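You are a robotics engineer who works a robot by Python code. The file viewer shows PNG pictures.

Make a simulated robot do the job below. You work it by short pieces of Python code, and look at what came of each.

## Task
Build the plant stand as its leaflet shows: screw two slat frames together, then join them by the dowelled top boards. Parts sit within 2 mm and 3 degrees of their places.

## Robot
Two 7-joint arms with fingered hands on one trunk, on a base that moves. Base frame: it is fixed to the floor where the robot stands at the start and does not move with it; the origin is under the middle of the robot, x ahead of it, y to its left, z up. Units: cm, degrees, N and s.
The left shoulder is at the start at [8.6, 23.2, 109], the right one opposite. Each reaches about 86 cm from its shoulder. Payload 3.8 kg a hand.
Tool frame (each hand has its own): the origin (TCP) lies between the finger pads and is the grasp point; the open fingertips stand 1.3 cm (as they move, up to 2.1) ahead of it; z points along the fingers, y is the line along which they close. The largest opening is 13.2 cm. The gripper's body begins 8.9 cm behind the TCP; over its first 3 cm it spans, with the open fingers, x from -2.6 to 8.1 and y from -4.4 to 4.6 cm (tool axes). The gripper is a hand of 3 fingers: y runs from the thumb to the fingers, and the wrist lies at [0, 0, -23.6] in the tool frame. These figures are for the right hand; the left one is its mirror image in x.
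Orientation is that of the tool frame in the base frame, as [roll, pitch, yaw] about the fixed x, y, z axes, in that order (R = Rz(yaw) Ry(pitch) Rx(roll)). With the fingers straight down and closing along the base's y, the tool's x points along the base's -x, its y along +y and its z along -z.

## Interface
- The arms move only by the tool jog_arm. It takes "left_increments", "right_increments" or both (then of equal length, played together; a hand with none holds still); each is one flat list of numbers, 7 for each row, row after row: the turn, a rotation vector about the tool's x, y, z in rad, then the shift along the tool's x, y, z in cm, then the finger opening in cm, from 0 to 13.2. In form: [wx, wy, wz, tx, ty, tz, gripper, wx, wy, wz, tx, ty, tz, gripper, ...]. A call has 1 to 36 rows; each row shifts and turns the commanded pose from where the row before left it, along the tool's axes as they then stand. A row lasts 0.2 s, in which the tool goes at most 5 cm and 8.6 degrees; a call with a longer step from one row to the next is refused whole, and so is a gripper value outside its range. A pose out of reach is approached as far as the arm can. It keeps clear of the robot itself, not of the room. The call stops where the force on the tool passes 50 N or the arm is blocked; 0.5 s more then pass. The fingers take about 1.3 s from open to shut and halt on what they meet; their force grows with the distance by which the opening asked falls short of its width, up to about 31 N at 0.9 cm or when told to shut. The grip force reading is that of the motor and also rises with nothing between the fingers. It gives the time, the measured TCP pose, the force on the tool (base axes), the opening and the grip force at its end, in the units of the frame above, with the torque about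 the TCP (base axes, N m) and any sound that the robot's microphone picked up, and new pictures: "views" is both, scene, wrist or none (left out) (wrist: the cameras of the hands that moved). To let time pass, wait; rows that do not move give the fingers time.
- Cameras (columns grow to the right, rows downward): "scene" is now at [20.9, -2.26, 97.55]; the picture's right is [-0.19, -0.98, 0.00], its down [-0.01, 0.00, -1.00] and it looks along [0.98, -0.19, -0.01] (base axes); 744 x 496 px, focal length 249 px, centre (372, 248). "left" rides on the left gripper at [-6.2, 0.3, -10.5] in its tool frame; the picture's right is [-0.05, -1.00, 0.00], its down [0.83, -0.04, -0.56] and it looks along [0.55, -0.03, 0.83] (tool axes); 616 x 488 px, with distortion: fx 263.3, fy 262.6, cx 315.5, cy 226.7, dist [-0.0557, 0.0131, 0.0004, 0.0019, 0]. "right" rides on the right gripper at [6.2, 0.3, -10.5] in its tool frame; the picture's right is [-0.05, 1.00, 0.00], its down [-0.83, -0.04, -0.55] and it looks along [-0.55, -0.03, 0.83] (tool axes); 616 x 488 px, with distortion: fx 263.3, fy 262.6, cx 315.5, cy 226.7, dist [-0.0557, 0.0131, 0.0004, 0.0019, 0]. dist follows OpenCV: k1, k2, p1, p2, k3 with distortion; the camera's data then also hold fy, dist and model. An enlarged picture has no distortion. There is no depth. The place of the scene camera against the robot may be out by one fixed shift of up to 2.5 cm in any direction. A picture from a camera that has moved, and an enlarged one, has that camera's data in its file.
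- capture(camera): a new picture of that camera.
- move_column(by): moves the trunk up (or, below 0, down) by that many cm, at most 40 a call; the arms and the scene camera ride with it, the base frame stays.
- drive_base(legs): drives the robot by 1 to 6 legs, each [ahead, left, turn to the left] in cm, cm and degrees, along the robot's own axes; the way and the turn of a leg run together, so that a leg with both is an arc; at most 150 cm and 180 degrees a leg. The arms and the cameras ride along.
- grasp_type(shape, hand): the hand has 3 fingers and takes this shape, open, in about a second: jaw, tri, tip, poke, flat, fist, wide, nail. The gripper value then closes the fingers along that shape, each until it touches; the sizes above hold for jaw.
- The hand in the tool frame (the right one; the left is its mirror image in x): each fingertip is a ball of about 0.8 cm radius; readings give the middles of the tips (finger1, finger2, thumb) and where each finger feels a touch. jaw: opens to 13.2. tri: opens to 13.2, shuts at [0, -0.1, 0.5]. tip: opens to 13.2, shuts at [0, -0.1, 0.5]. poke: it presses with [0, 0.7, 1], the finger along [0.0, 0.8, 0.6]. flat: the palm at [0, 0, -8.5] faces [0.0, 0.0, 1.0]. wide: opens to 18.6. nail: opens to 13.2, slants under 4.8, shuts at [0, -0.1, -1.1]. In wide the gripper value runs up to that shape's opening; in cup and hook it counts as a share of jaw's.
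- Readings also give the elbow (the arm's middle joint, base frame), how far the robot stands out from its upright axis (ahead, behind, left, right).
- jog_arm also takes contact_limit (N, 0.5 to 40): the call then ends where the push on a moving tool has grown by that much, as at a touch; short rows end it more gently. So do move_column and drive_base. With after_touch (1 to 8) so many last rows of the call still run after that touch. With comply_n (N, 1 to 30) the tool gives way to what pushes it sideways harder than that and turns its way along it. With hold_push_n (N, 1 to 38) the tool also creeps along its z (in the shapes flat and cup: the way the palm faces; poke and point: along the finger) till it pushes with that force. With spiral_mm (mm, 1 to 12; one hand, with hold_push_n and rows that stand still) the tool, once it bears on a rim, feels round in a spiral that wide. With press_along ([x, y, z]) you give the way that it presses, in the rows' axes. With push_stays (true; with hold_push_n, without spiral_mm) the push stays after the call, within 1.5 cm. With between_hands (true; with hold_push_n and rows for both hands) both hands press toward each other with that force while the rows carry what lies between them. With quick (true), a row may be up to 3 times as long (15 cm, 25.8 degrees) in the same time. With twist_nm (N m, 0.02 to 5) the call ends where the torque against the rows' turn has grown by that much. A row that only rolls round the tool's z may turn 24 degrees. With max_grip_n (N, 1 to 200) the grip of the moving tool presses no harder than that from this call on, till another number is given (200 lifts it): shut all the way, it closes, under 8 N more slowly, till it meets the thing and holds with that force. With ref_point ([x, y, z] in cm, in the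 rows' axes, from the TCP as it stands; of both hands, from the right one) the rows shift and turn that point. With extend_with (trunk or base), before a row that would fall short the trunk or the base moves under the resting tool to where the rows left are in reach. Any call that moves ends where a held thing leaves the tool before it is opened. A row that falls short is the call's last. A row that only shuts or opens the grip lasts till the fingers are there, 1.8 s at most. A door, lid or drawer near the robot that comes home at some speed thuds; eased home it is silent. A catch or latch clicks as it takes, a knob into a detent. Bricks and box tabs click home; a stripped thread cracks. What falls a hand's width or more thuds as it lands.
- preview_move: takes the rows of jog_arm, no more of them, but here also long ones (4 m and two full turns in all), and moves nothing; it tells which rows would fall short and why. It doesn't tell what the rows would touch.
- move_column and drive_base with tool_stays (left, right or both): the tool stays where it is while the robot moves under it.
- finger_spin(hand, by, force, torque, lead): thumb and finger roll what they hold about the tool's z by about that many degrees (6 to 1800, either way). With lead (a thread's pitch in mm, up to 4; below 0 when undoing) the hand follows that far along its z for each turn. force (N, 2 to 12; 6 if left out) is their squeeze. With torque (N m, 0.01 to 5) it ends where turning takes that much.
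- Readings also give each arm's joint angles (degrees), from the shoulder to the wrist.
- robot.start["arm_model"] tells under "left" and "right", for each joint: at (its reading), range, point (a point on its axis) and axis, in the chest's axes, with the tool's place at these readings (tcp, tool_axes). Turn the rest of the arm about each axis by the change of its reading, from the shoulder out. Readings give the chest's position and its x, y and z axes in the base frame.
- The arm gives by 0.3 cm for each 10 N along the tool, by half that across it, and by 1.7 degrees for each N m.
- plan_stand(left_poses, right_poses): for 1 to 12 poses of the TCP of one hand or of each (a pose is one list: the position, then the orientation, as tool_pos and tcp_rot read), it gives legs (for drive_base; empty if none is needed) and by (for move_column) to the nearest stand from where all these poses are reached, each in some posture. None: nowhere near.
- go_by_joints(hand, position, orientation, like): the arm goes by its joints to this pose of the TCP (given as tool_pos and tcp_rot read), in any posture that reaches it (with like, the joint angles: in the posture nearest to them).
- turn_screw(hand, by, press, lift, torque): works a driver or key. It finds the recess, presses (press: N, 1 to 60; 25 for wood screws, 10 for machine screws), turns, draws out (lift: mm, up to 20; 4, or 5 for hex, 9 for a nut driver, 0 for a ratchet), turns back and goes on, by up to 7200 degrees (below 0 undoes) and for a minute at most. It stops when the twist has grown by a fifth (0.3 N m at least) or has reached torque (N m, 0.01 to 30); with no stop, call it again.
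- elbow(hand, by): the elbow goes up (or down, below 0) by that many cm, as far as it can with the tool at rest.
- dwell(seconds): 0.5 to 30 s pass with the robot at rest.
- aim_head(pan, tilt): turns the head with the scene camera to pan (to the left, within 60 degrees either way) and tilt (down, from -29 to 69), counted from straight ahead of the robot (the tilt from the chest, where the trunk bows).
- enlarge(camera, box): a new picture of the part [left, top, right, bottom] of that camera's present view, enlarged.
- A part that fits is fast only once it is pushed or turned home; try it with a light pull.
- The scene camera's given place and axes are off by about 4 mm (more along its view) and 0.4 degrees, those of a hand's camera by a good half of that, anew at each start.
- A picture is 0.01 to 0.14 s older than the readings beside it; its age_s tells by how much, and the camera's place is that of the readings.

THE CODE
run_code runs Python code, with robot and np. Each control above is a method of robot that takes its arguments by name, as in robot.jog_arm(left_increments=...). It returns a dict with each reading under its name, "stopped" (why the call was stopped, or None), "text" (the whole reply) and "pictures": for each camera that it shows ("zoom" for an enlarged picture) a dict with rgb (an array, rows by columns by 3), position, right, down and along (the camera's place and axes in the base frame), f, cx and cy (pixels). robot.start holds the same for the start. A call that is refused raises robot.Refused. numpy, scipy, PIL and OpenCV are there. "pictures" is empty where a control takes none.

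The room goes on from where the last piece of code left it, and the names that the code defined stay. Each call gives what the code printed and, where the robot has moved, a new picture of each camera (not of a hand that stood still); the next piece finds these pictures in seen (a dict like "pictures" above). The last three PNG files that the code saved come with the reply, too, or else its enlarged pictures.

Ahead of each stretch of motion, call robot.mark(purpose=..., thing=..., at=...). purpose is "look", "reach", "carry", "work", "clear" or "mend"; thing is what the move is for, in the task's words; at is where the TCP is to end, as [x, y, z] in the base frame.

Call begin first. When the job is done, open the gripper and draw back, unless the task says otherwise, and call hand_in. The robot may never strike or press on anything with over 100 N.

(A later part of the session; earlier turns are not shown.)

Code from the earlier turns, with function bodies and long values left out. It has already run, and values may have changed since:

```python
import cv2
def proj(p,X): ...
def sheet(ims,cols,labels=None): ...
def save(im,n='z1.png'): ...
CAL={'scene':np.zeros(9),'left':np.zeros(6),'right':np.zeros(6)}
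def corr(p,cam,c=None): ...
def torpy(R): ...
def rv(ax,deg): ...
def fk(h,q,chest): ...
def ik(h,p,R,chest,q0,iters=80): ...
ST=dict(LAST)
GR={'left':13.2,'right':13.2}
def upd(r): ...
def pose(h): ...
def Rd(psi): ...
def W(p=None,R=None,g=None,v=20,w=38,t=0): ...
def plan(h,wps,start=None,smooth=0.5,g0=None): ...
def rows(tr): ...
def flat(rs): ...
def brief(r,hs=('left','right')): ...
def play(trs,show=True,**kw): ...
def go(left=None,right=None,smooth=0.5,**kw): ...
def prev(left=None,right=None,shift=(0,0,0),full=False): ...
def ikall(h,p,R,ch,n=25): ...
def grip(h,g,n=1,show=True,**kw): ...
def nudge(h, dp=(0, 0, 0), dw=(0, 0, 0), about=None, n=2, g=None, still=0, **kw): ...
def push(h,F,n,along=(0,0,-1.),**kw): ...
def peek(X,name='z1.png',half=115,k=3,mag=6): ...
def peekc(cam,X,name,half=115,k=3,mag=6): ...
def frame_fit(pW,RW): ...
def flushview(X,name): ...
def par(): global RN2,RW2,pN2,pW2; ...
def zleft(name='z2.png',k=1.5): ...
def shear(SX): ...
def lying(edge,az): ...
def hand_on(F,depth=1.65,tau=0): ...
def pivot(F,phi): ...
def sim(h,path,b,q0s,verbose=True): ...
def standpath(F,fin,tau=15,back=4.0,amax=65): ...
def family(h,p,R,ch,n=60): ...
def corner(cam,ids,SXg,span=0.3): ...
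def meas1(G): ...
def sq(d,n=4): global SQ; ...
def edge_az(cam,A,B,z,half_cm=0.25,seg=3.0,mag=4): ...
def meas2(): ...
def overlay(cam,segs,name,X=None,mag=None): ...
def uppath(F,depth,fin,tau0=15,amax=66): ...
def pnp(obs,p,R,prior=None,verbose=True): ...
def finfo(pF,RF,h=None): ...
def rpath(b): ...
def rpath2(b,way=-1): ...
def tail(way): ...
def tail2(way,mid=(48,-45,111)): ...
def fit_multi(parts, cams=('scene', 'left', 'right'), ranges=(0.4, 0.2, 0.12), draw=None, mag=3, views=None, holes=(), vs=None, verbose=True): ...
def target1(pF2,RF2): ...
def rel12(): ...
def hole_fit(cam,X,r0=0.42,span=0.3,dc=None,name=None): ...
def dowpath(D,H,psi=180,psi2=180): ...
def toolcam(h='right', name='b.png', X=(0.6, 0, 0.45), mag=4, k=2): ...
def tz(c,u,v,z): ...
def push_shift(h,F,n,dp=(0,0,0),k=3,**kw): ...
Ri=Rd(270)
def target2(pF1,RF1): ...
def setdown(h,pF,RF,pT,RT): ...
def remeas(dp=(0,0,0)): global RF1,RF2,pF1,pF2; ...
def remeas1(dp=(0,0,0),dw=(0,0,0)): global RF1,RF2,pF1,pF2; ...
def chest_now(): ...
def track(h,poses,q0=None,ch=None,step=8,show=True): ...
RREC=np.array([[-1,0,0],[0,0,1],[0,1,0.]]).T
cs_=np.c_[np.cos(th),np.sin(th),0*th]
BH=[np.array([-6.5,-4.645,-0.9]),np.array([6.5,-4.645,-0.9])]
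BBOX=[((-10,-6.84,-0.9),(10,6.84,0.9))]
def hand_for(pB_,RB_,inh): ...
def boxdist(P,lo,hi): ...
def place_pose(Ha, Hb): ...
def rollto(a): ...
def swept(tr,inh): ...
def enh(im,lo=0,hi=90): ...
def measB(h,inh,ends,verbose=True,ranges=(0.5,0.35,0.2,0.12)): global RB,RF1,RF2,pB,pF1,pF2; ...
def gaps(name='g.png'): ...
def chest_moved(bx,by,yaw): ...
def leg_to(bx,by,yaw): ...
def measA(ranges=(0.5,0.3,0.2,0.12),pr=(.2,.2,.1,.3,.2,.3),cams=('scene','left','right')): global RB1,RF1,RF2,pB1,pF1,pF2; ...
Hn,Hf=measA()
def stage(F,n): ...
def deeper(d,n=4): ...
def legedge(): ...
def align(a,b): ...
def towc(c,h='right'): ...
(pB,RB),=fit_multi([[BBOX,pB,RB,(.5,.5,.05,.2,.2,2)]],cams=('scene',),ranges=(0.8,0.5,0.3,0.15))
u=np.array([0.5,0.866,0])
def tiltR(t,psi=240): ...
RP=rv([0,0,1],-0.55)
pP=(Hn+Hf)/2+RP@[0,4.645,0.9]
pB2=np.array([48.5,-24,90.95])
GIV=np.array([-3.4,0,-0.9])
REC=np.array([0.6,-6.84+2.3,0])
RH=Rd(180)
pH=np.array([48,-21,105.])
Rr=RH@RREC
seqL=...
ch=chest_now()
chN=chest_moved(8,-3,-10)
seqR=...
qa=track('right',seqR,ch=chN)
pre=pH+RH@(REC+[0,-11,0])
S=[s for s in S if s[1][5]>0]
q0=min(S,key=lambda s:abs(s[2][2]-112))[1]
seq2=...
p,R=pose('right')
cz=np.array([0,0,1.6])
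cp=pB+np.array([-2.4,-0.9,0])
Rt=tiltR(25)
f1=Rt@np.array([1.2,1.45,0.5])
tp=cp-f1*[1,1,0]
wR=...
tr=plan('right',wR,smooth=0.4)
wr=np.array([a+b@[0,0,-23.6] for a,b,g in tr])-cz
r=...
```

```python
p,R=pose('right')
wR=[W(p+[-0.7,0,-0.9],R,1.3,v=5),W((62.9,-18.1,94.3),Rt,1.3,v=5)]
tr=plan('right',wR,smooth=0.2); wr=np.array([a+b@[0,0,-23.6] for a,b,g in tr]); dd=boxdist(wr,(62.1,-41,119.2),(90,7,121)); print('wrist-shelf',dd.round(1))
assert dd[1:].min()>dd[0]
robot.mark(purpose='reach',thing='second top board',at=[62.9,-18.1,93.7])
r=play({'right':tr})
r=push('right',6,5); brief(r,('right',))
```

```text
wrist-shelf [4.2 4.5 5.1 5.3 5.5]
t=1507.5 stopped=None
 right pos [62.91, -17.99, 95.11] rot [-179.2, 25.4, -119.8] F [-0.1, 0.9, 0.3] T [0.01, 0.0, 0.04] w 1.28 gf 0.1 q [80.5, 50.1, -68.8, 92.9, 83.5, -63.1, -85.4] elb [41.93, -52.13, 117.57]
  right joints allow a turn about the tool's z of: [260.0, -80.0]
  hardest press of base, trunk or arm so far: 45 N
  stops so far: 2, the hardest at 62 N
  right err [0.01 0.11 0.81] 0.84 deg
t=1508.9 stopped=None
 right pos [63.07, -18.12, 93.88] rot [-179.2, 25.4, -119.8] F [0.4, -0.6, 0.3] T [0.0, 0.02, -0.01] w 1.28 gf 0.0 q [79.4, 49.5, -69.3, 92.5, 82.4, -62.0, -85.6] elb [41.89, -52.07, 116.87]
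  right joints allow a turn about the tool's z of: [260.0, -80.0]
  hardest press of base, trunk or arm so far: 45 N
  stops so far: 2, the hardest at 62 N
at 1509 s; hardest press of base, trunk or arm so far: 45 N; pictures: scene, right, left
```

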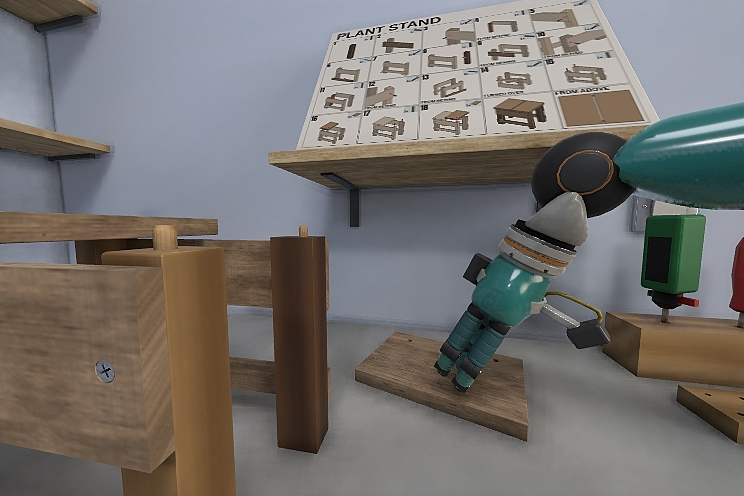

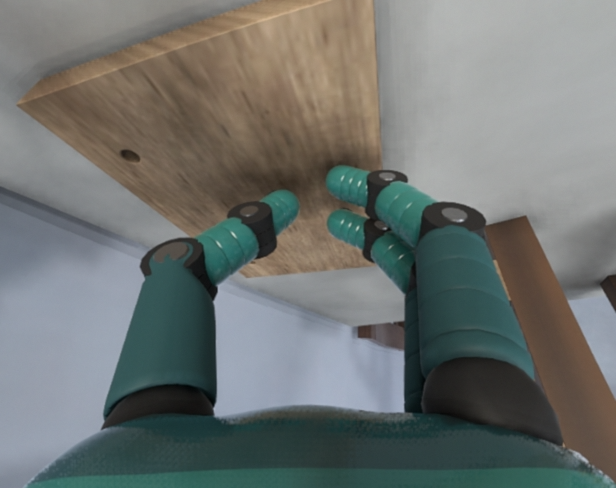

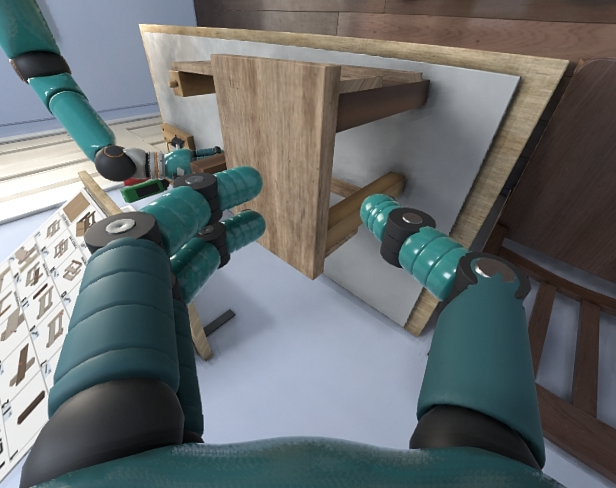

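```python
r=push('right',7,4); brief(r,('right',))
p,R=pose('right'); dv=np.array([-18.5,-7.4,0])
robot.mark(purpose='work',thing='second top board',at=(p+dv).round(1).tolist())
def drag(a0,a1,n,F=7):
    p,R=pose('right'); tr=[(p+dv*(a1-a0)*s,rv(np.cross([0,0,-1.],u),-12*(a1-a0)*s)@R,1.3) for s in (np.linspace(0,1,n+1))]
    rows_=rows(tr); r=upd(robot.jog_arm(right_increments=flat(rows_),hold_push_n=F,press_along=(R.T@[0,0,-1.]).round(4).tolist())); brief(r,('right',)); return r
if r['right_force'][2]>4: r=drag(0,0.35,6)
```

```text
t=1510.0 stopped=None
 right pos [62.94, -18.01, 93.72] rot [-179.4, 25.6, -119.9] F [-1.1, 0.3, 8.3] T [-0.02, 0.15, 0.01] w 1.33 gf 0.0 q [79.1, 49.4, -69.2, 92.4, 82.4, -61.8, -85.7] elb [41.64, -52.18, 116.68]
  right joints allow a turn about the tool's z of: [260.0, -80.0]
  hardest press of base, trunk or arm so far: 45 N
  stops so far: 2, the hardest at 62 N
  right_touch: [[1.57, 1.18, 1.33], -, -]
t=1511.6 stopped=None
 right pos [56.68, -20.64, 93.39] rot [-178.7, 21.8, -119.9] F [2.6, 0.3, 6.6] T [-0.04, -0.13, 0.03] w 1.38 gf 0.0 q [77.5, 56.1, -69.9, 107.8, 78.9, -65.3, -75.9] elb [40.09, -55.43, 117.3]
  right joints allow a turn about the tool's z of: [270.0, -90.0]
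  hardest press of base, trunk or arm so far: 45 N
  stops so far: 2, the hardest at 62 N
  right_touch: [-, -, [0.43, -1.78, 1.39]]
at 1512 s; hardest press of base, trunk or arm so far: 45 N; pictures: scene, right
```

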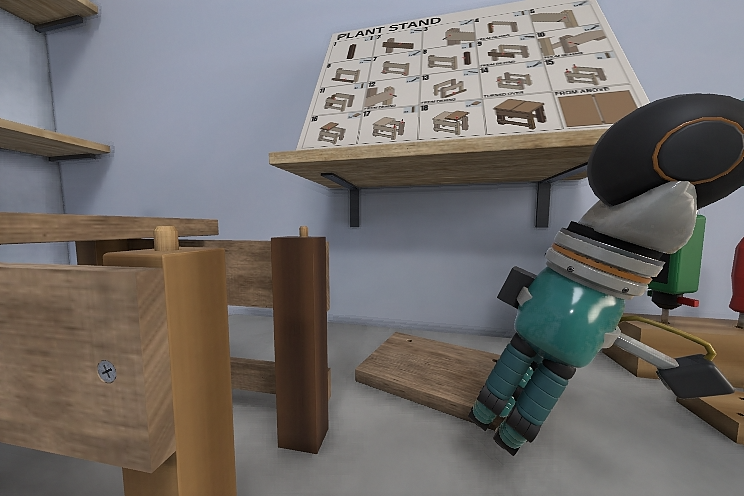

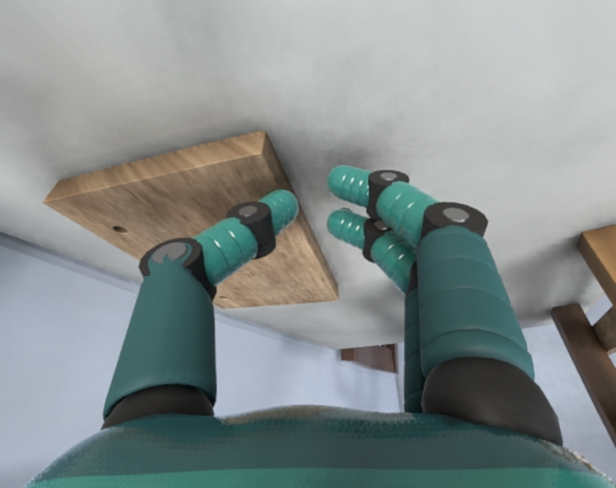

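```python
p,R=pose('right'); u=-RB[:,0].copy(); u[2]=0; u/=np.linalg.norm(u); wv=np.array([u[1],-u[0],0]); print(u,wv)
psiB=np.degrees(np.arctan2(RB[1,0],RB[0,0]))
Rg=tiltR(38,psiB)
for ang in np.arange(-6,6,0.1):
    Q=rv(u,ang)@Rg; d=(Q@[1.2,7.5,0.5])[2]-(Q@[0,-7.5,0.4])[2]
    if abs(d)<0.015: Rg2=Q; print('roll',ang); break
off=Rg2@np.array([0.6,0,0.45]); gp=pB-6.8*u-off; gp[2]=91.1-(Rg2@[0,-7.5,0.4])[2]; print(gp)
robot.mark(purpose='mend',thing='second top board',at=gp.round(1).tolist())
def clearance(tr,h='right'):
    wr=np.array([a+b@[0,0,-23.6] for a,b,g in tr]); return boxdist(wr,(61.5,-41,119.2),(90,7,121)).min()
wR=[W(p+[-0.3,-0.3,1.5],R,1.3,v=6),W((56,-24,95.6),Rg2,8,v=10,w=30)]
tr=plan('right',wR,smooth=0.3); print(clearance(tr)); r=prev(right=wR+[W(gp+[0,0,1.8],Rg2),W(gp,Rg2),W(gp+[-18.5,-7.4,0],Rg2)])
track('right',[('a',wR[-1]['p'],Rg2),('g',gp,Rg2),('end',gp+[-17.5,-6,0],Rg2)])
if clearance(tr)>6:
    r=play({'right':tr}); r=upd(robot.grasp_type(shape='wide',hand='right')); GR['right']=r['right_grip_width']; brief(r,('right',))
```

```text
[0.326 0.945 0.   ] [ 0.945 -0.326  0.   ]
roll 3.0999999999999677
[ 65.056 -22.653  91.82 ]
10.2716558577296
every row is in reach
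right fingertips at the last pose, as now bent (base frame): [[44.5, -30.3, 90.6], [45.3, -28.5, 92.0], [47.8, -30.5, 91.1]]
a          [  66.   69.  -61.  110.   96.  -49. -105.] err 0.01 margin 33 elbow [ 35. -62. 117.] wrist [ 52. -38. 114.]
g          [  68.   55.  -62.   84.  101.  -53. -121.] err 0.00 margin 40 elbow [ 39. -56. 113.] wrist [ 61. -37. 110.]
end        [  54.   82.  -62.  127.   90.  -40. -103.] err 0.00 margin 17 elbow [ 28. -67. 118.] wrist [ 44. -43. 110.]
t=1514.1 stopped=None
 right pos [55.65, -24.02, 95.09] rot [175.2, 37.0, -111.8] F [-0.6, 0.1, -1.2] T [0.02, 0.0, 0.0] w 7.94 gf 0.1 q [65.1, 68.3, -60.7, 109.8, 96.3, -50.8, -105.2] elb [34.73, -62.27, 116.11]
  right joints allow a turn about the tool's z of: [280.0, -60.0]
  hardest press of base, trunk or arm so far: 45 N
  stops so far: 2, the hardest at 62 N
  right err [-0.35 -0.02 -0.51] 1.17 deg
t=1515.0 stopped=None
 right pos [55.65, -24.02, 95.08] rot [175.2, 37.0, -111.8] F [0.8, -0.3, -0.7] T [-0.02, -0.01, 0.02] w 18.59 gf 0.0 q [65.1, 68.3, -60.7, 109.8, 96.3, -50.8, -105.2] elb [34.73, -62.27, 116.11]
  hardest press of base, trunk or arm so far: 45 N
  stops so far: 2, the hardest at 62 N
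at 1515 s; hardest press of base, trunk or arm so far: 45 N; pictures: scene, right, left
```

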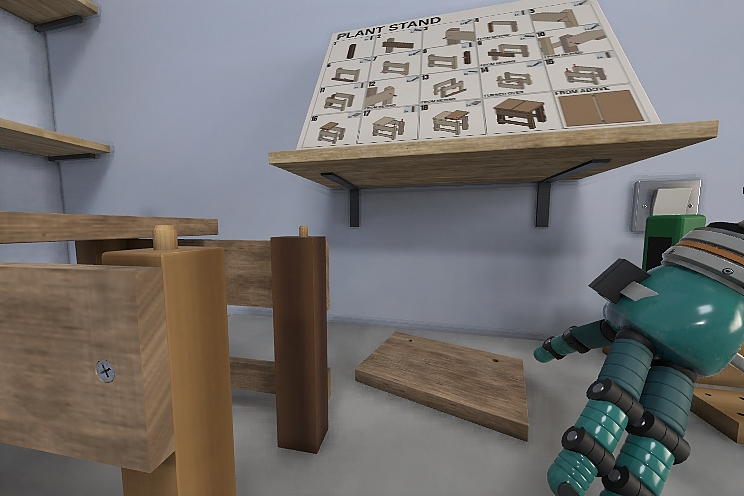

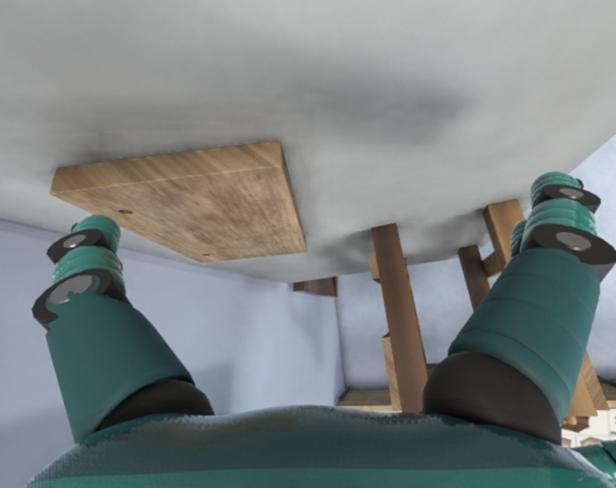

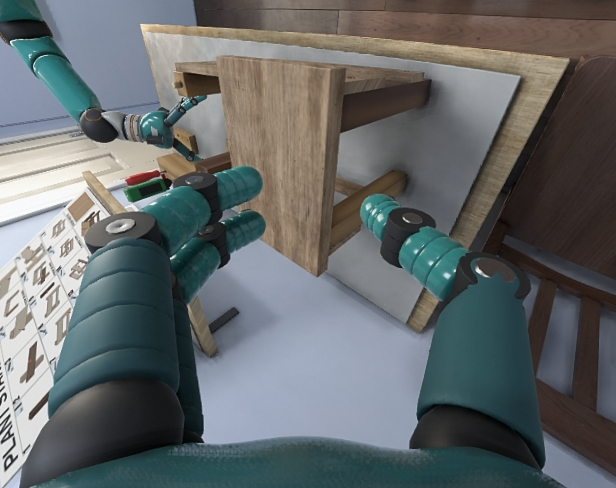

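```python
wR=[W((60,-23.6,93.7),Rg2,18,v=12),W(gp+[0,0,1.5],Rg2,16.5,v=10),W(gp+[0,0,0.2],Rg2,15.6,v=4)]
tr=plan('right',wR,smooth=0.3); print(clearance(tr)); assert clearance(tr)>6.3
r=play({'right':tr}); p,R=pose('right'); print([(p+R@np.array(t)).round(2) for t in r['right_fingertips']],[(RB.T@(p+R@np.array(t)-pB)).round(2) for t in r['right_fingertips']])
```

```text
7.362191586555353
t=1517.0 stopped=None
 right pos [65.34, -22.71, 92.16] rot [176.3, 38.2, -110.9] F [0.0, -0.6, 0.0] T [0.02, -0.01, 0.04] w 15.81 gf 0.2 q [67.5, 54.5, -60.9, 83.7, 101.1, -53.7, -121.9] elb [38.79, -56.4, 113.1]
  right joints allow a turn about the tool's z of: [330.0, -50.0]
  hardest press of base, trunk or arm so far: 45 N
  stops so far: 2, the hardest at 62 N
  right err [ 0.284 -0.057  0.14 ] 0.51 deg
[array([ 56.9 , -20.96,  92.07]), array([ 57.5 , -19.17,  93.51]), array([ 73.6 , -25.63,  91.92])] [array([ 7.66,  8.22, -1.14]), array([ 5.78,  8.24, -2.58]), array([ 6.63, -9.09, -0.99])]
at 1517 s; hardest press of base, trunk or arm so far: 45 N; pictures: scene, right
```

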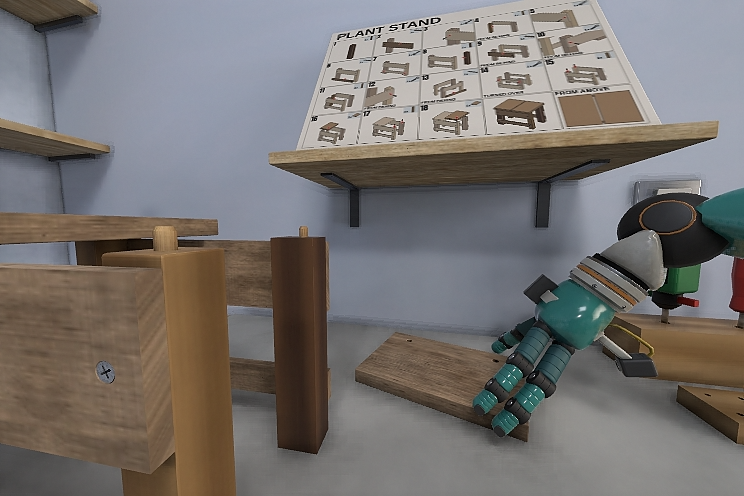

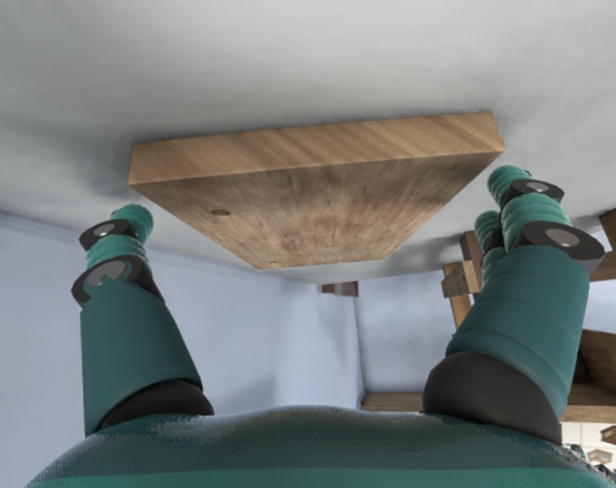

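```python
r=nudge('right',-0.35*wv+[0,0,-0.45],n=2,still=0,g=14.8)
r=grip('right',0,n=1,max_grip_n=12); p,R=pose('right'); print([(RB.T@(p+R@np.array(t)-pB)).round(2) for t in r['right_fingertips']])
```

```text
t=1517.9 stopped=None
 right pos [64.75, -22.53, 91.56] rot [176.3, 38.2, -110.9] F [-0.5, 0.6, -0.4] T [0.0, -0.01, -0.04] w 14.54 gf 0.1 q [67.1, 54.5, -61.1, 84.6, 100.5, -53.0, -121.2] elb [38.93, -56.26, 112.64]
  right joints allow a turn about the tool's z of: [330.0, -50.0]
  hardest press of base, trunk or arm so far: 45 N
  stops so far: 2, the hardest at 62 N
  right err [-0.259  0.066 -0.15 ] 0.00 deg
t=1519.0 stopped=None
 right pos [64.87, -22.5, 91.63] rot [176.2, 38.2, -111.0] F [0.3, -0.2, 2.4] T [0.01, 0.01, -0.07] w 13.21 gf 6.0 q [67.1, 54.5, -61.1, 84.5, 100.5, -53.1, -121.2] elb [38.58, -56.39, 112.79]
  right joints allow a turn about the tool's z of: [330.0, -50.0]
  hardest press of base, trunk or arm so far: 45 N
  stops so far: 2, the hardest at 62 N
  right_touch: [[1.17, 6.76, -0.59], [-0.79, 6.68, 0.85], [0.01, -6.91, -0.55]]
  tips [[1.21, 7.61, 0.43], [-1.25, 7.01, 0.5], [0.03, -7.81, 0.15]]
[array([ 7.25,  7.84, -0.02]), array([ 5.27,  7.18, -1.45]), array([ 6.4 , -7.61, -0.16])]
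at 1519 s; hardest press of base, trunk or arm so far: 45 N; pictures: scene, right
```

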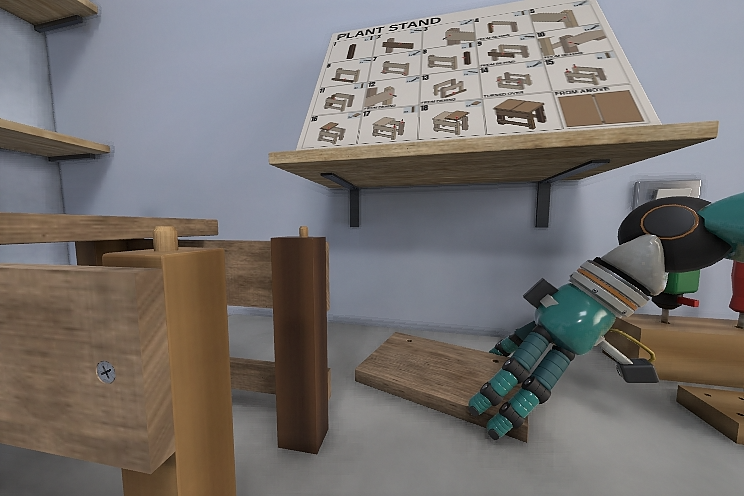

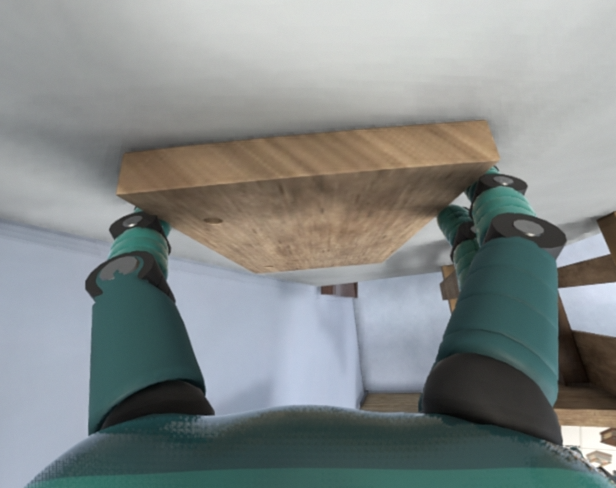

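```python
p,R=pose('right'); dv=np.array([-18.3,-7.3,0])
robot.mark(purpose='carry',thing='second top board',at=(p+dv).round(1).tolist())
wR=[W(p+[0,0,0.25],R,0,t=0.3),W(p+dv*0.3+[0,0.6,0.35],R,0,v=8),W(p+dv+[0,0,0.35],R,0,v=11),W(p+dv+[0,0,0.1],R,0,t=0.2)]
r=go(right=wR,smooth=0.5)
(pB,RB),=fit_multi([[BBOX,pB+dv,RB,(.7,.7,.1,.5,.5,3)]],cams=('scene','right'),ranges=(1.0,0.6,0.3,0.15)); print(pB,torpy(RB))
save(np.zeros((8,8,3),np.uint8),'n.png')
```

```text
t=1522.2 stopped=None
 right pos [46.54, -29.66, 91.94] rot [175.8, 38.3, -111.7] F [2.0, 1.9, 3.7] T [0.08, 0.17, -0.11] w 12.92 gf 12.4 q [50.8, 84.3, -59.4, 128.2, 92.0, -38.9, -105.0] elb [26.75, -67.89, 118.16]
  right joints allow a turn about the tool's z of: [270.0, -60.0]
  hardest press of base, trunk or arm so far: 45 N
  stops so far: 2, the hardest at 62 N
  right_touch: [[1.18, 6.92, -0.13], [-0.81, 6.54, 1.32], [0.15, -6.81, -0.23]]
  right err [-0.03  0.14  0.21] 0.56 deg
{('scene', 0): (50, 0.001), ('right', 0): (151, 0.006)} view corr [[-0.02, -0.03, 0.03, 0.04, -0.02, 0.01], [0.04, 0.01, -0.15, 0.05, 0.05, 0.01]]
[ 48.86  -23.375  90.861] [ 179.941    0.029 -109.727]
at 1522 s; hardest press of base, trunk or arm so far: 45 N; pictures: scene, right, n.png
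```

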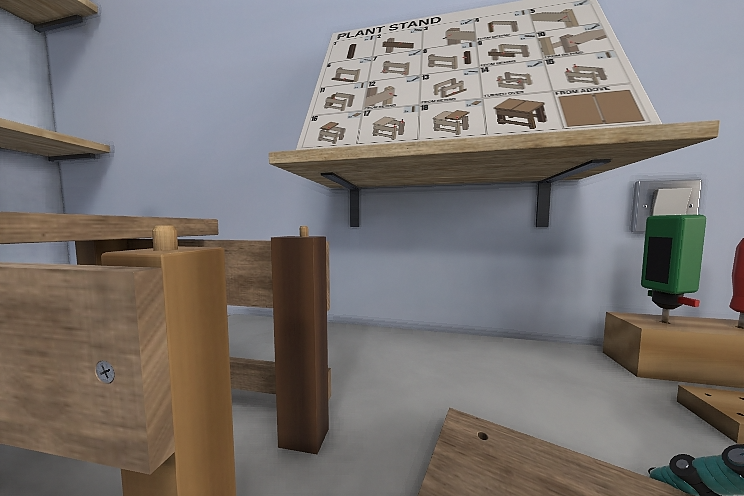

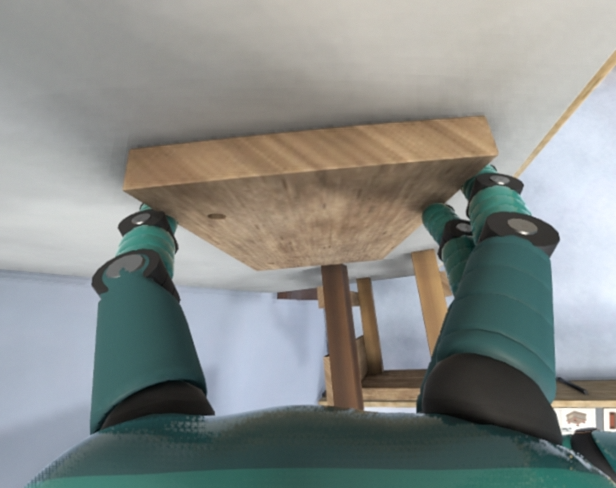

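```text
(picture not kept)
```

```python
OBS={'shelf':((61.5,-41,119.2),(90,7,121)),'bracket':((67,-33,113),(90,-27,119.2)),'frames':((37.8,-3.9,90),(58,24,111.9)),'table':((35,-66,0),(90,33,92.1)),'driver':((71,-62,90),(79,-44,114))}
def hand_spheres(h,p,R,g):
    s=1 if h=='right' else -1
    L=[((0,g/2+.8,.5),1.9),((0,-g/2-.8,.5),1.1),((0,g/2+2.5,-5),2.4),((0,-g/2-2.5,-5),1.3),((0,0,-11.5),4.0),((s*6.5,0,-11),2.2),((-s*3.8,0,-12),1.5),((0,0,-17),3.2),((0,0,-23.6),4.2)]
    return [(p+R@np.array(a,float),r_) for a,r_ in L]
def check(h,tr,extra=None,show=True):
    best={k:99 for k in OBS}
    for i,(p,R,g) in enumerate(tr):
        S=hand_spheres(h,p,R,g)+(extra[i] if extra else [])
        for k,(lo,hi) in OBS.items(): best[k]=min(best[k],min(boxdist(c_,lo,hi)-r_ for c_,r_ in S))
    if show: print(h,{k:round(float(v),1) for k,v in best.items()})
    return best
ch=chest_now(); p,R=pose('right'); lift=(p+[0,-1.5,6.5],R)
qa=track('right',[('lift',)+lift])
RH=Rd(180); pH=np.array([48,-21,105.]); Rr=RH@RREC; REC=np.array([0.6,-6.84+2.3,0])
for pre in (np.array([47.4,-36.5,103.]),np.array([46,-33,103.])):
  S=[s for s in ikall('right',pre,Rr,ch,n=60) if s[1][5]>0]
  for ze in (106,112,118):
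    q0=min(S,key=lambda s:abs(s[2][2]-ze))[1]; tr=[];ex=[]
    for a in np.linspace(0,1,17):
        p_,R_,pts,_=fk('right',qa+(q0-qa)*a,ch); tr.append((p_,R_,5)); ex.append([(pts[3]+(pts[5]-pts[3])*t,5) for t in(0,.33,.66)])
    print(pre,q0.round(0),'max x',np.max([t[0] for t in tr],0).round(0),np.min([t[0] for t in tr],0).round(0)); check('right',tr,ex)
```

```text
lift       [  55.   92.  -54.  130.  105.  -43. -109.] err 0.00 margin 14 elbow [ 25. -69. 122.] wrist [ 43. -45. 117.]
[ 47.4 -36.5 103. ] [ 11.  67. -11.  99. -23.  69. -93.] max x [ 63. -30. 116.] [ 47. -36.  98.]
right {'shelf': -0.2, 'bracket': 1.0, 'frames': 22.7, 'table': 3.5, 'driver': 9.0}
[ 47.4 -36.5 103. ] [  18.   79.  -29.   99.   -7.   66. -107.] max x [ 63. -31. 111.] [ 47. -36.  98.]
right {'shelf': 2.9, 'bracket': 1.8, 'frames': 23.9, 'table': 3.5, 'driver': 8.9}
[ 47.4 -36.5 103. ] [  31.   86.  -50.  100.    6.   66. -118.] max x [ 62. -31. 109.] [ 47. -36.  98.]
right {'shelf': 4.9, 'bracket': 3.3, 'frames': 24.0, 'table': 3.5, 'driver': 8.7}
[ 46. -33. 103.] [ 11.  68. -15. 106. -22.  62. -94.] max x [ 61. -30. 114.] [ 46. -33.  98.]
right {'shelf': 2.1, 'bracket': 2.6, 'frames': 22.2, 'table': 3.5, 'driver': 10.8}
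[ 46. -33. 103.] [  22.   81.  -36.  106.   -3.   58. -111.] max x [ 61. -31. 109.] [ 46. -33.  98.]
right {'shelf': 5.1, 'bracket': 3.7, 'frames': 23.9, 'table': 3.5, 'driver': 10.8}
[ 46. -33. 103.] [  38.   88.  -60.  107.   10.   59. -124.] max x [ 60. -31. 107.] [ 46. -33.  98.]
right {'shelf': 6.9, 'bracket': 5.3, 'frames': 24.0, 'table': 3.5, 'driver': 10.9}
at 1522 s; hardest press of base, trunk or arm so far: 45 N; pictures: none, as the robot has not moved
```

```python
p,R=pose('right')
robot.mark(purpose='clear',thing='second top board',at=[46,-33,103])
r=grip('right',15.8,n=1,show=False,max_grip_n=200)
r=go(right=[W(p+[0,-0.4,3.0],R,15.8,v=10),W(p+[0,-1.5,6.5],R,5,v=9,t=0.6)],smooth=0.3)
qa=np.array(ST['right_joint angles']); q0=np.array([38,88,-60,107,10,59,-124.]); ch=chest_now(); tr=[];ex=[]
q0=ik('right',np.array([46,-33,103.]),Rr,ch,q0)[0]
for a in np.linspace(0,1,17):
    p_,R_,pts,_=fk('right',qa+(q0-qa)*a,ch); tr.append((p_,R_,5)); ex.append([(pts[3]+(pts[5]-pts[3])*t,5) for t in(0,.33,.66)])
b=check('right',tr,ex); print(q0.round(0))
if min(b['shelf'],b['bracket'],b['driver'])>4.3:
    r=upd(robot.go_by_joints(hand='right',position=[46,-33,103],orientation=[float(a) for a in torpy(Rr)],like=[float(a) for a in q0.round(1)])); brief(r,('right',))
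```

```text
t=1527.8 stopped=None
 right pos [46.37, -31.32, 96.82] rot [175.9, 38.2, -111.4] F [0.0, 0.5, 0.2] T [0.0, 0.0, -0.03] w 5.01 gf 0.2 q [52.7, 90.9, -54.2, 130.3, 102.6, -42.3, -109.3] elb [25.09, -69.04, 121.39]
  right joints allow a turn about the tool's z of: [280.0, -60.0]
  hardest press of base, trunk or arm so far: 45 N
  stops so far: 2, the hardest at 62 N
  right err [-0.17 -0.16 -1.62] 0.27 deg
right {'shelf': 7.7, 'bracket': 6.2, 'frames': 24.1, 'table': 2.7, 'driver': 11.3}
[  38.   88.  -60.  107.   10.   59. -124.]
t=1531.7 stopped=None
 right pos [45.84, -32.99, 104.14] rot [-90.0, -1.2, -0.2] F [0.2, -0.1, -0.3] T [0.0, 0.01, 0.04] w 5.00 gf 0.0 q [40.2, 90.4, -60.5, 109.1, 12.2, 58.5, -125.1] elb [22.9, -69.71, 118.67]
  hardest press of base, trunk or arm so far: 45 N
  stops so far: 2, the hardest at 62 N
at 1532 s; hardest press of base, trunk or arm so far: 45 N; pictures: scene, right, left
```

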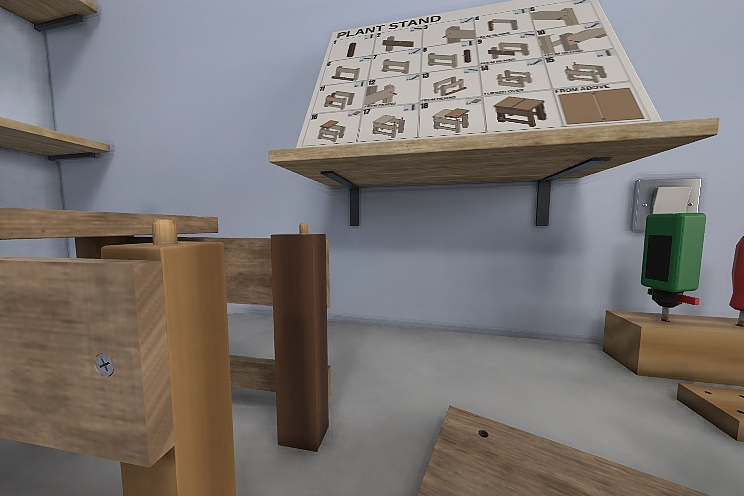

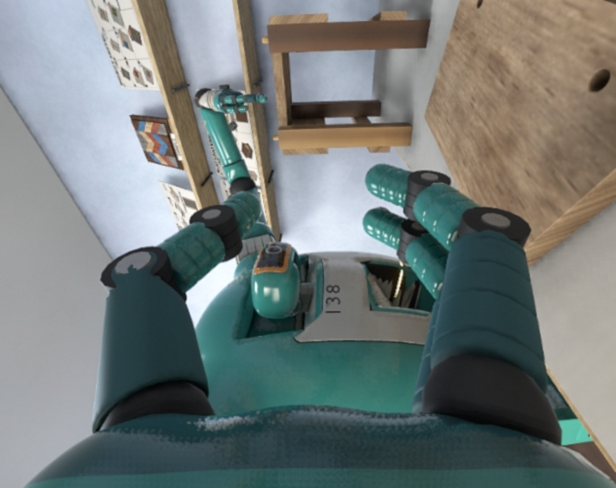

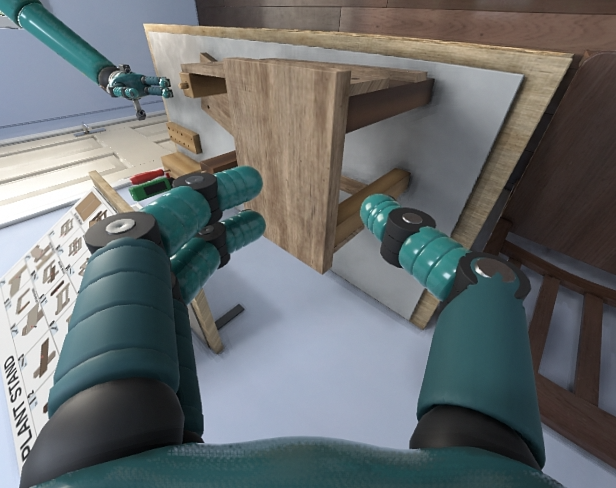

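```python
GIV=np.array([-3.4,0,-0.5]); pk=pB+RB@GIV
robot.mark(purpose='reach',thing='second top board',at=pk.round(1).tolist())
lg=[float(a) for a in leg_to(8,-3,-10)]; print(lg)
r=upd(robot.drive_base(legs=[lg])); brief(r); print(r['robot x, y, heading'],r['text'].split('trunk travel')[1][:40])
```

```text
[-0.69, 12.3, -14.7]
t=1533.8 stopped=None
 left pos [52.92, 30.96, 120.55] rot [139.6, -3.1, -14.6] F [-0.1, -0.4, 0.6] T [-0.01, -0.01, 0.0] w 4.56 gf 0.1 q [101.1, 100.5, -80.9, 76.0, -33.6, 102.5, 92.8] elb [26.87, 47.47, 130.4]
 right pos [40.05, -29.99, 104.1] rot [-89.9, -1.2, -14.9] F [0.6, 0.2, -0.3] T [0.02, 0.02, -0.01] w 5.00 gf 0.2 q [40.2, 90.4, -60.5, 109.0, 12.2, 58.5, -125.0] elb [8.74, -59.58, 118.62]
  hardest press of base, trunk or arm so far: 45 N
  stops so far: 2, the hardest at 62 N
[7.65, -3.35, -9.8]  left (down, up): [-48.2, 0.0]
robot x,
at 1534 s; hardest press of base, trunk or arm so far: 45 N; pictures: scene, right, left
```

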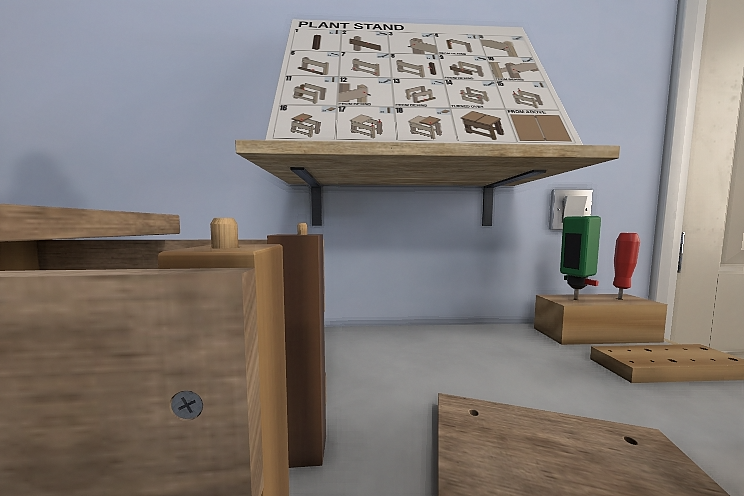

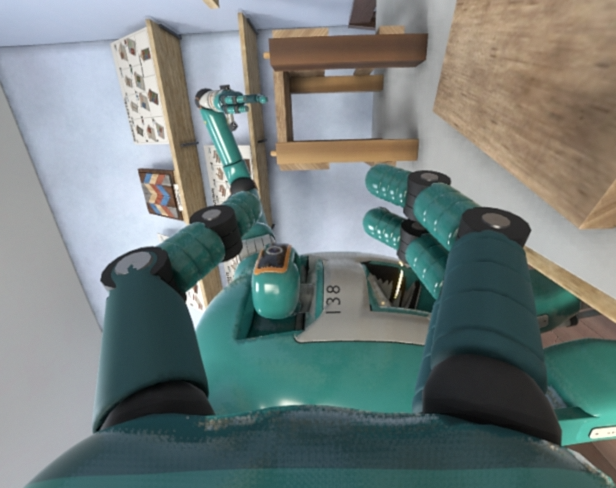

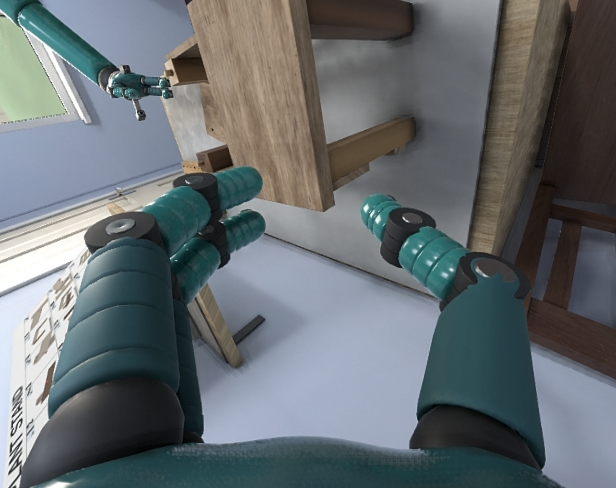

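```python
pk=pB+RB@GIV; RGl=Rd(np.degrees(np.arctan2(RB[1,0],RB[0,0]))); print(pk)
wL=[W((48.5,12,119),rv([1,0,0],-15)@Rd(310),8,v=22),W((48,-14,116.5),Rd(258),10,v=22),W(pk+[-0.5,0,18],RGl,12,v=20),W(pk+[0,0,10],RGl,13,v=16)]
wR=[W((47.4,-39.5,112),Rr,5,v=12)]
trL=plan('left',wL,smooth=0.5); trR=plan('right',wR,smooth=0.5); bL=check('left',trL); bR=check('right',trR)
r=prev(left=wL+[W(pk,RGl)],right=wR)
if 'every row' in r['text'] and min(bL.values())>2 and min(bR.values())>2:
    r=play({'left':trL,'right':trR})
    r=upd(robot.grasp_type(shape='wide',hand='left')); GR['left']=r['left_grip_width']; brief(r,('left',))
```

```text
[ 50.008 -20.174  91.363]
left {'shelf': 3.5, 'bracket': 8.5, 'frames': 3.5, 'table': 6.9, 'driver': 23.0}
right {'shelf': 11.9, 'bracket': 19.0, 'frames': 23.7, 'table': 4.6, 'driver': 14.9}
every row is in reach
left fingertips at the last pose, as now bent (base frame): [[47.3, -18.0, 91.5], [46.4, -20.2, 91.5], [52.7, -21.2, 91.6]]
right fingertips at the last pose, as now bent (base frame): [[48.5, -39.1, 108.9], [46.1, -39.1, 108.9], [47.3, -39.2, 115.5]]
t=1539.3 stopped=None
 left pos [49.79, -20.08, 102.07] rot [-179.8, 0.0, -109.8] F [0.3, 0.5, 0.3] T [0.0, 0.0, 0.02] w 12.94 gf 0.2 q [110.0, 20.0, -81.9, 73.8, -75.2, 85.2, 65.6] elb [44.41, 9.46, 127.27]
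 right pos [47.43, -39.48, 112.01] rot [-89.8, -0.3, -0.1] F [-0.3, -1.1, -0.1] T [0.01, 0.0, -0.03] w 5.00 gf 0.0 q [61.1, 75.3, -59.7, 66.4, 0.4, 95.6, -99.8] elb [18.78, -57.24, 116.81]
  left joints allow a turn about the tool's z of: [230.0, -110.0]
  right joints allow a turn about the tool's z of: [300.0, -110.0]
  hardest press of base, trunk or arm so far: 45 N
  stops so far: 2, the hardest at 62 N
  left err [-0.218  0.094  0.707] 0.21 deg
  right err [0.03 0.02 0.01] 0.37 deg
t=1540.2 stopped=None
 left pos [49.8, -20.08, 102.05] rot [-179.8, 0.0, -109.8] F [-0.9, 0.9, -0.1] T [0.02, 0.02, 0.0] w 18.61 gf 0.1 q [110.0, 20.0, -81.9, 73.8, -75.2, 85.2, 65.6] elb [44.41, 9.46, 127.27]
  hardest press of base, trunk or arm so far: 45 N
  stops so far: 2, the hardest at 62 N
at 1540 s; hardest press of base, trunk or arm so far: 45 N; pictures: scene, right, left
```

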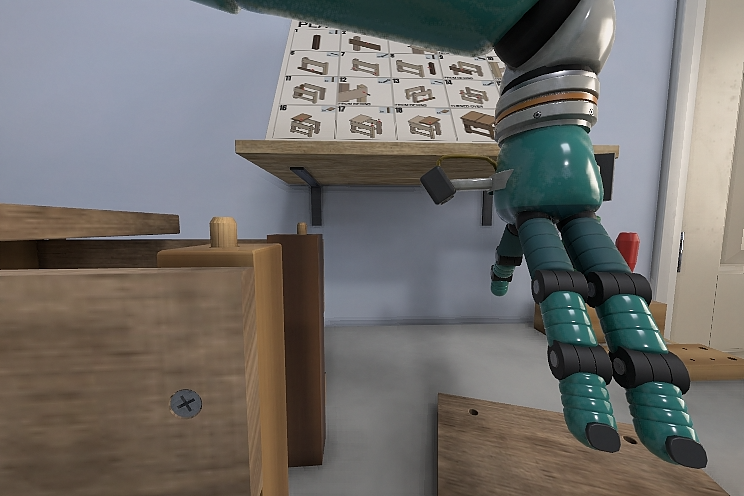

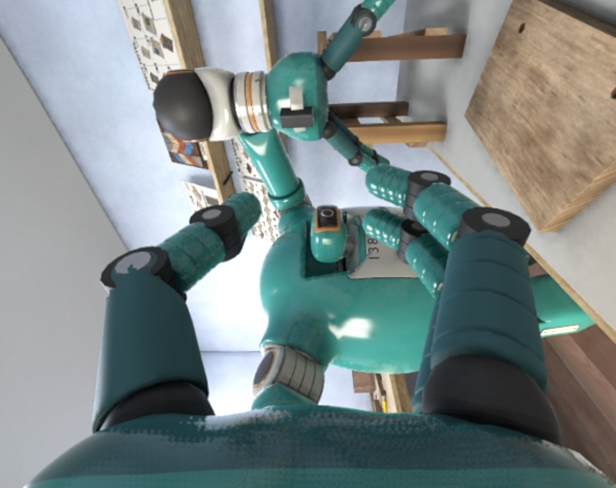

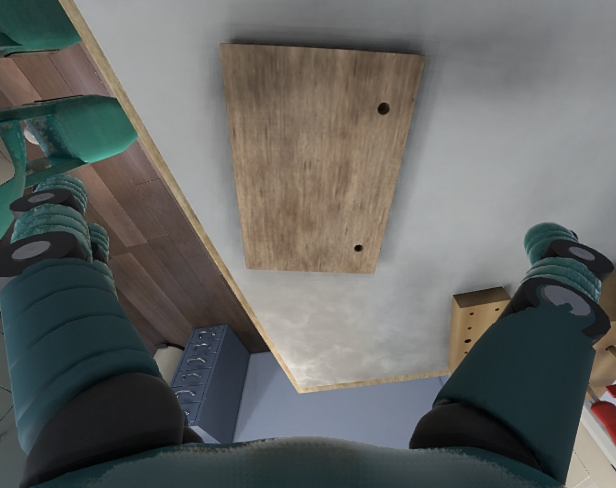

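```python
(pB,RB),=fit_multi([[BBOX,pB,RB,(.3,.3,.05,.2,.2,1)]],ranges=(0.5,0.3,0.15)); print(pB,torpy(RB))
cc=CAL['left'].copy(); cc[:6]+=fit_multi.vc['left']; ims=[]
for hb in BH:
    X=pB+RB@hb; z=peekc('left',X,None,half=70,k=2); c=corr(z,'left',cc); im=z['rgb'].copy()
    for u_,v_ in proj(c,X+0.5*cs_@RB.T)[::3]: cv2.circle(im,(int(round(u_)),int(round(v_))),1,(0,255,0),-1)
    ims.append(im)
save(sheet(ims,2),'o.png')
```

```text
{('scene', 0): (76, 0.016), ('left', 0): (134, 0.003), ('right', 0): (123, 0.011)} view corr [[-0.03, -0.01, -0.02, -0.01, 0.02, 0.02], [0.05, -0.03, 0.01, -0.17, 0.02, -0.11], [-0.01, 0.05, -0.1, -0.13, -0.01, 0.01]]
[ 48.791 -23.43   90.86 ] [-179.96     0.076 -109.627]
at 1540 s; hardest press of base, trunk or arm so far: 45 N; pictures: o.png
```

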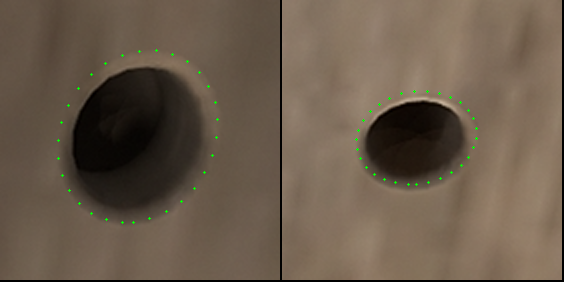

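```python
GIV=np.array([-2.7,0,-0.5]); pk=pB+RB@GIV; RGl=Rd(np.degrees(np.arctan2(RB[1,0],RB[0,0])))
r=go(left=[W([pk[0],pk[1],95],RGl,15.5,v=14),W([pk[0],pk[1],91.9],RGl,15.3,v=7)],smooth=0.4,max_grip_n=200)
p,R=pose('left'); print([(RB.T@(p+R@np.array(t)-pB)).round(2) for t in r['left_fingertips']])
```

```text
t=1542.0 stopped=None
 left pos [49.6, -20.9, 91.75] rot [-179.8, 0.0, -109.8] F [0.3, -0.1, 0.7] T [-0.01, 0.0, -0.01] w 15.43 gf 0.1 q [102.0, 14.9, -87.5, 71.8, -81.7, 77.0, 66.3] elb [44.7, 7.76, 121.66]
  left joints allow a turn about the tool's z of: [230.0, -110.0]
  hardest press of base, trunk or arm so far: 45 N
  stops so far: 2, the hardest at 62 N
  left err [-0.098 -0.013 -0.15 ] 0.26 deg
[array([-3.91,  8.41, -1.  ]), array([-1.48,  8.59, -0.99]), array([-2.69, -8.53, -1.25])]
at 1542 s; hardest press of base, trunk or arm so far: 45 N; pictures: scene, left
```

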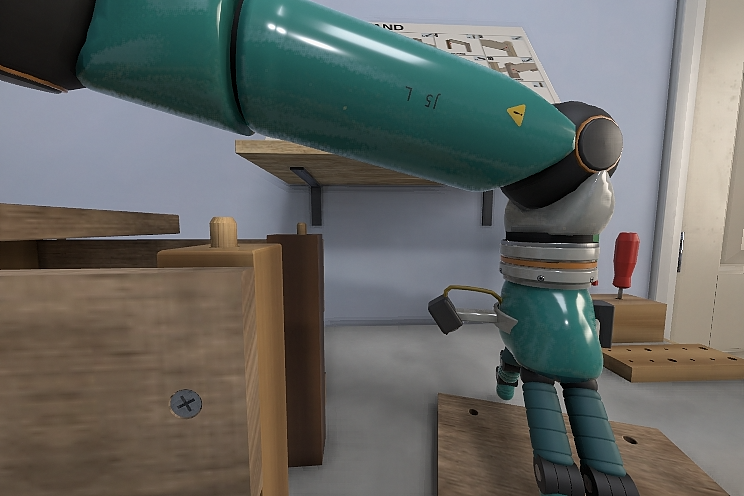

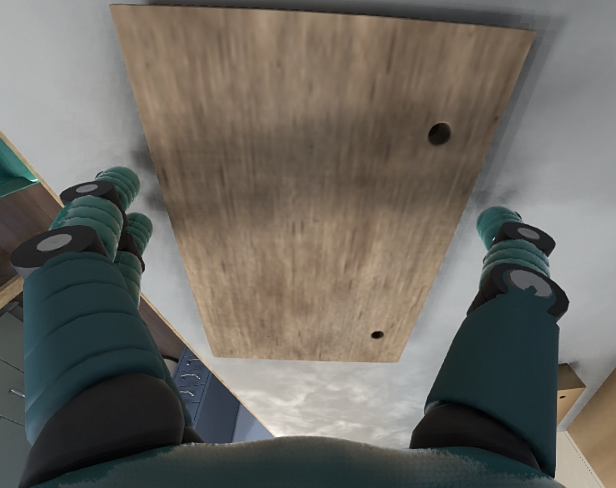

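```python
r=go(left=[W([pk[0],pk[1],91.3],RGl,14.6,v=3)],smooth=0.2)
r=grip('left',0,n=1)
p,R=pose('left')
robot.mark(purpose='carry',thing='second top board',at=[50.7,-16,114.5])
if 'left_touch' in r['text'] and r['left_grip_width']>12.5:
    r=go(left=[W(p+[0,0,3],None,0,v=5)],smooth=0.4); print(r['left_fingertips'])
    (pB,RB),=fit_multi([[BBOX,pB+[0,0,2.6],RB,(.3,.3,.4,1,2,1)]],ranges=(0.6,0.4,0.25,0.12)); p,R=pose('left'); inG=(R.T@(pB-p),R.T@RB); print(pB,torpy(RB),inG[0])
    save(np.zeros((8,8,3),np.uint8),'n.png')
```

```text
t=1542.8 stopped=None
 left pos [49.67, -20.93, 91.53] rot [179.7, -0.3, -109.2] F [0.4, -0.1, 0.7] T [-0.02, -0.01, -0.02] w 13.84 gf 0.0 q [101.6, 14.6, -87.6, 71.1, -81.5, 77.0, 66.3] elb [44.51, 8.15, 121.27]
  left joints allow a turn about the tool's z of: [230.0, -110.0]
  hardest press of base, trunk or arm so far: 45 N
  stops so far: 2, the hardest at 62 N
  left err [-0.028 -0.043  0.23 ] 0.60 deg
t=1543.8 stopped=None
 left pos [49.63, -21.0, 91.45] rot [179.7, -0.3, -109.2] F [-0.7, 1.0, 2.4] T [-0.01, -0.02, -0.03] w 12.86 gf 31.5 q [101.6, 14.6, -87.5, 71.2, -81.4, 77.1, 66.3] elb [44.45, 7.9, 121.29]
  left joints allow a turn about the tool's z of: [230.0, -110.0]
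  hardest press of base, trunk or arm so far: 45 N
  stops so far: 2, the hardest at 62 N
  left_touch: [[-1.08, 6.77, -0.17], [1.23, 6.83, -0.11], [-0.07, -6.83, -0.14]]
  tips [[-1.25, 7.48, 0.39], [1.23, 7.49, 0.38], [0.01, -7.43, 0.38]]
t=1545.3 stopped=None
 left pos [49.67, -20.88, 94.21] rot [179.6, -0.1, -109.2] F [0.3, -0.3, -2.9] T [0.09, 0.02, 0.01] w 12.84 gf 31.2 q [103.9, 15.9, -85.9, 71.9, -79.7, 79.4, 66.3] elb [44.89, 8.44, 122.79]
  left joints allow a turn about the tool's z of: [230.0, -110.0]
  hardest press of base, trunk or arm so far: 45 N
  stops so far: 2, the hardest at 62 N
  left_touch: [[-1.21, 6.74, -0.09], [1.14, 6.66, -0.02], [0.05, -7.0, -0.11]]
  left err [ 0.04  0.12 -0.24] 0.22 deg
[[-1.24, 7.32, 0.51], [1.2, 7.25, 0.55], [0.06, -7.58, 0.29]]
{('scene', 0): (82, 0.015), ('left', 0): (112, 0.005), ('right', 0): (116, 0.012)} view corr [[-0.04, 0.01, -0.03, -0.04, 0.06, 0.01], [0.1, -0.03, 0.03, 0.14, 0.17, -0.15], [-0.08, 0.08, -0.1, -0.2, 0.14, 0.05]]
[ 48.88  -23.372  93.479] [ 179.55     1.988 -109.348] [ 2.612 -0.079  0.735]
at 1545 s; hardest press of base, trunk or arm so far: 45 N; pictures: scene, left, n.png
```

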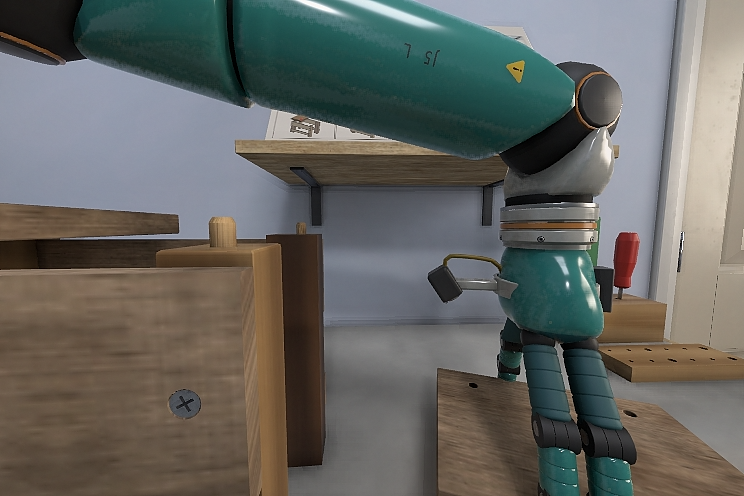

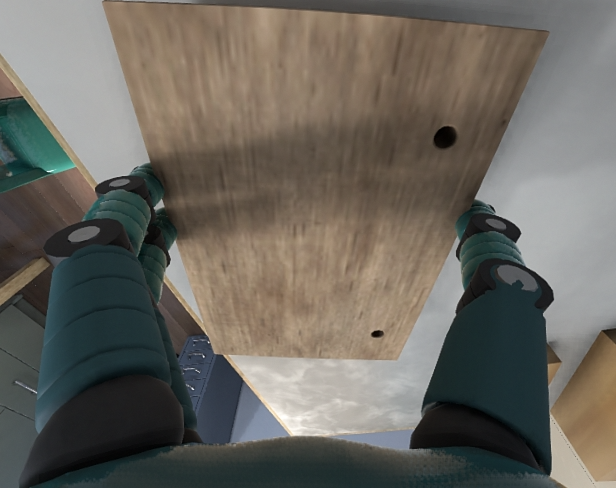

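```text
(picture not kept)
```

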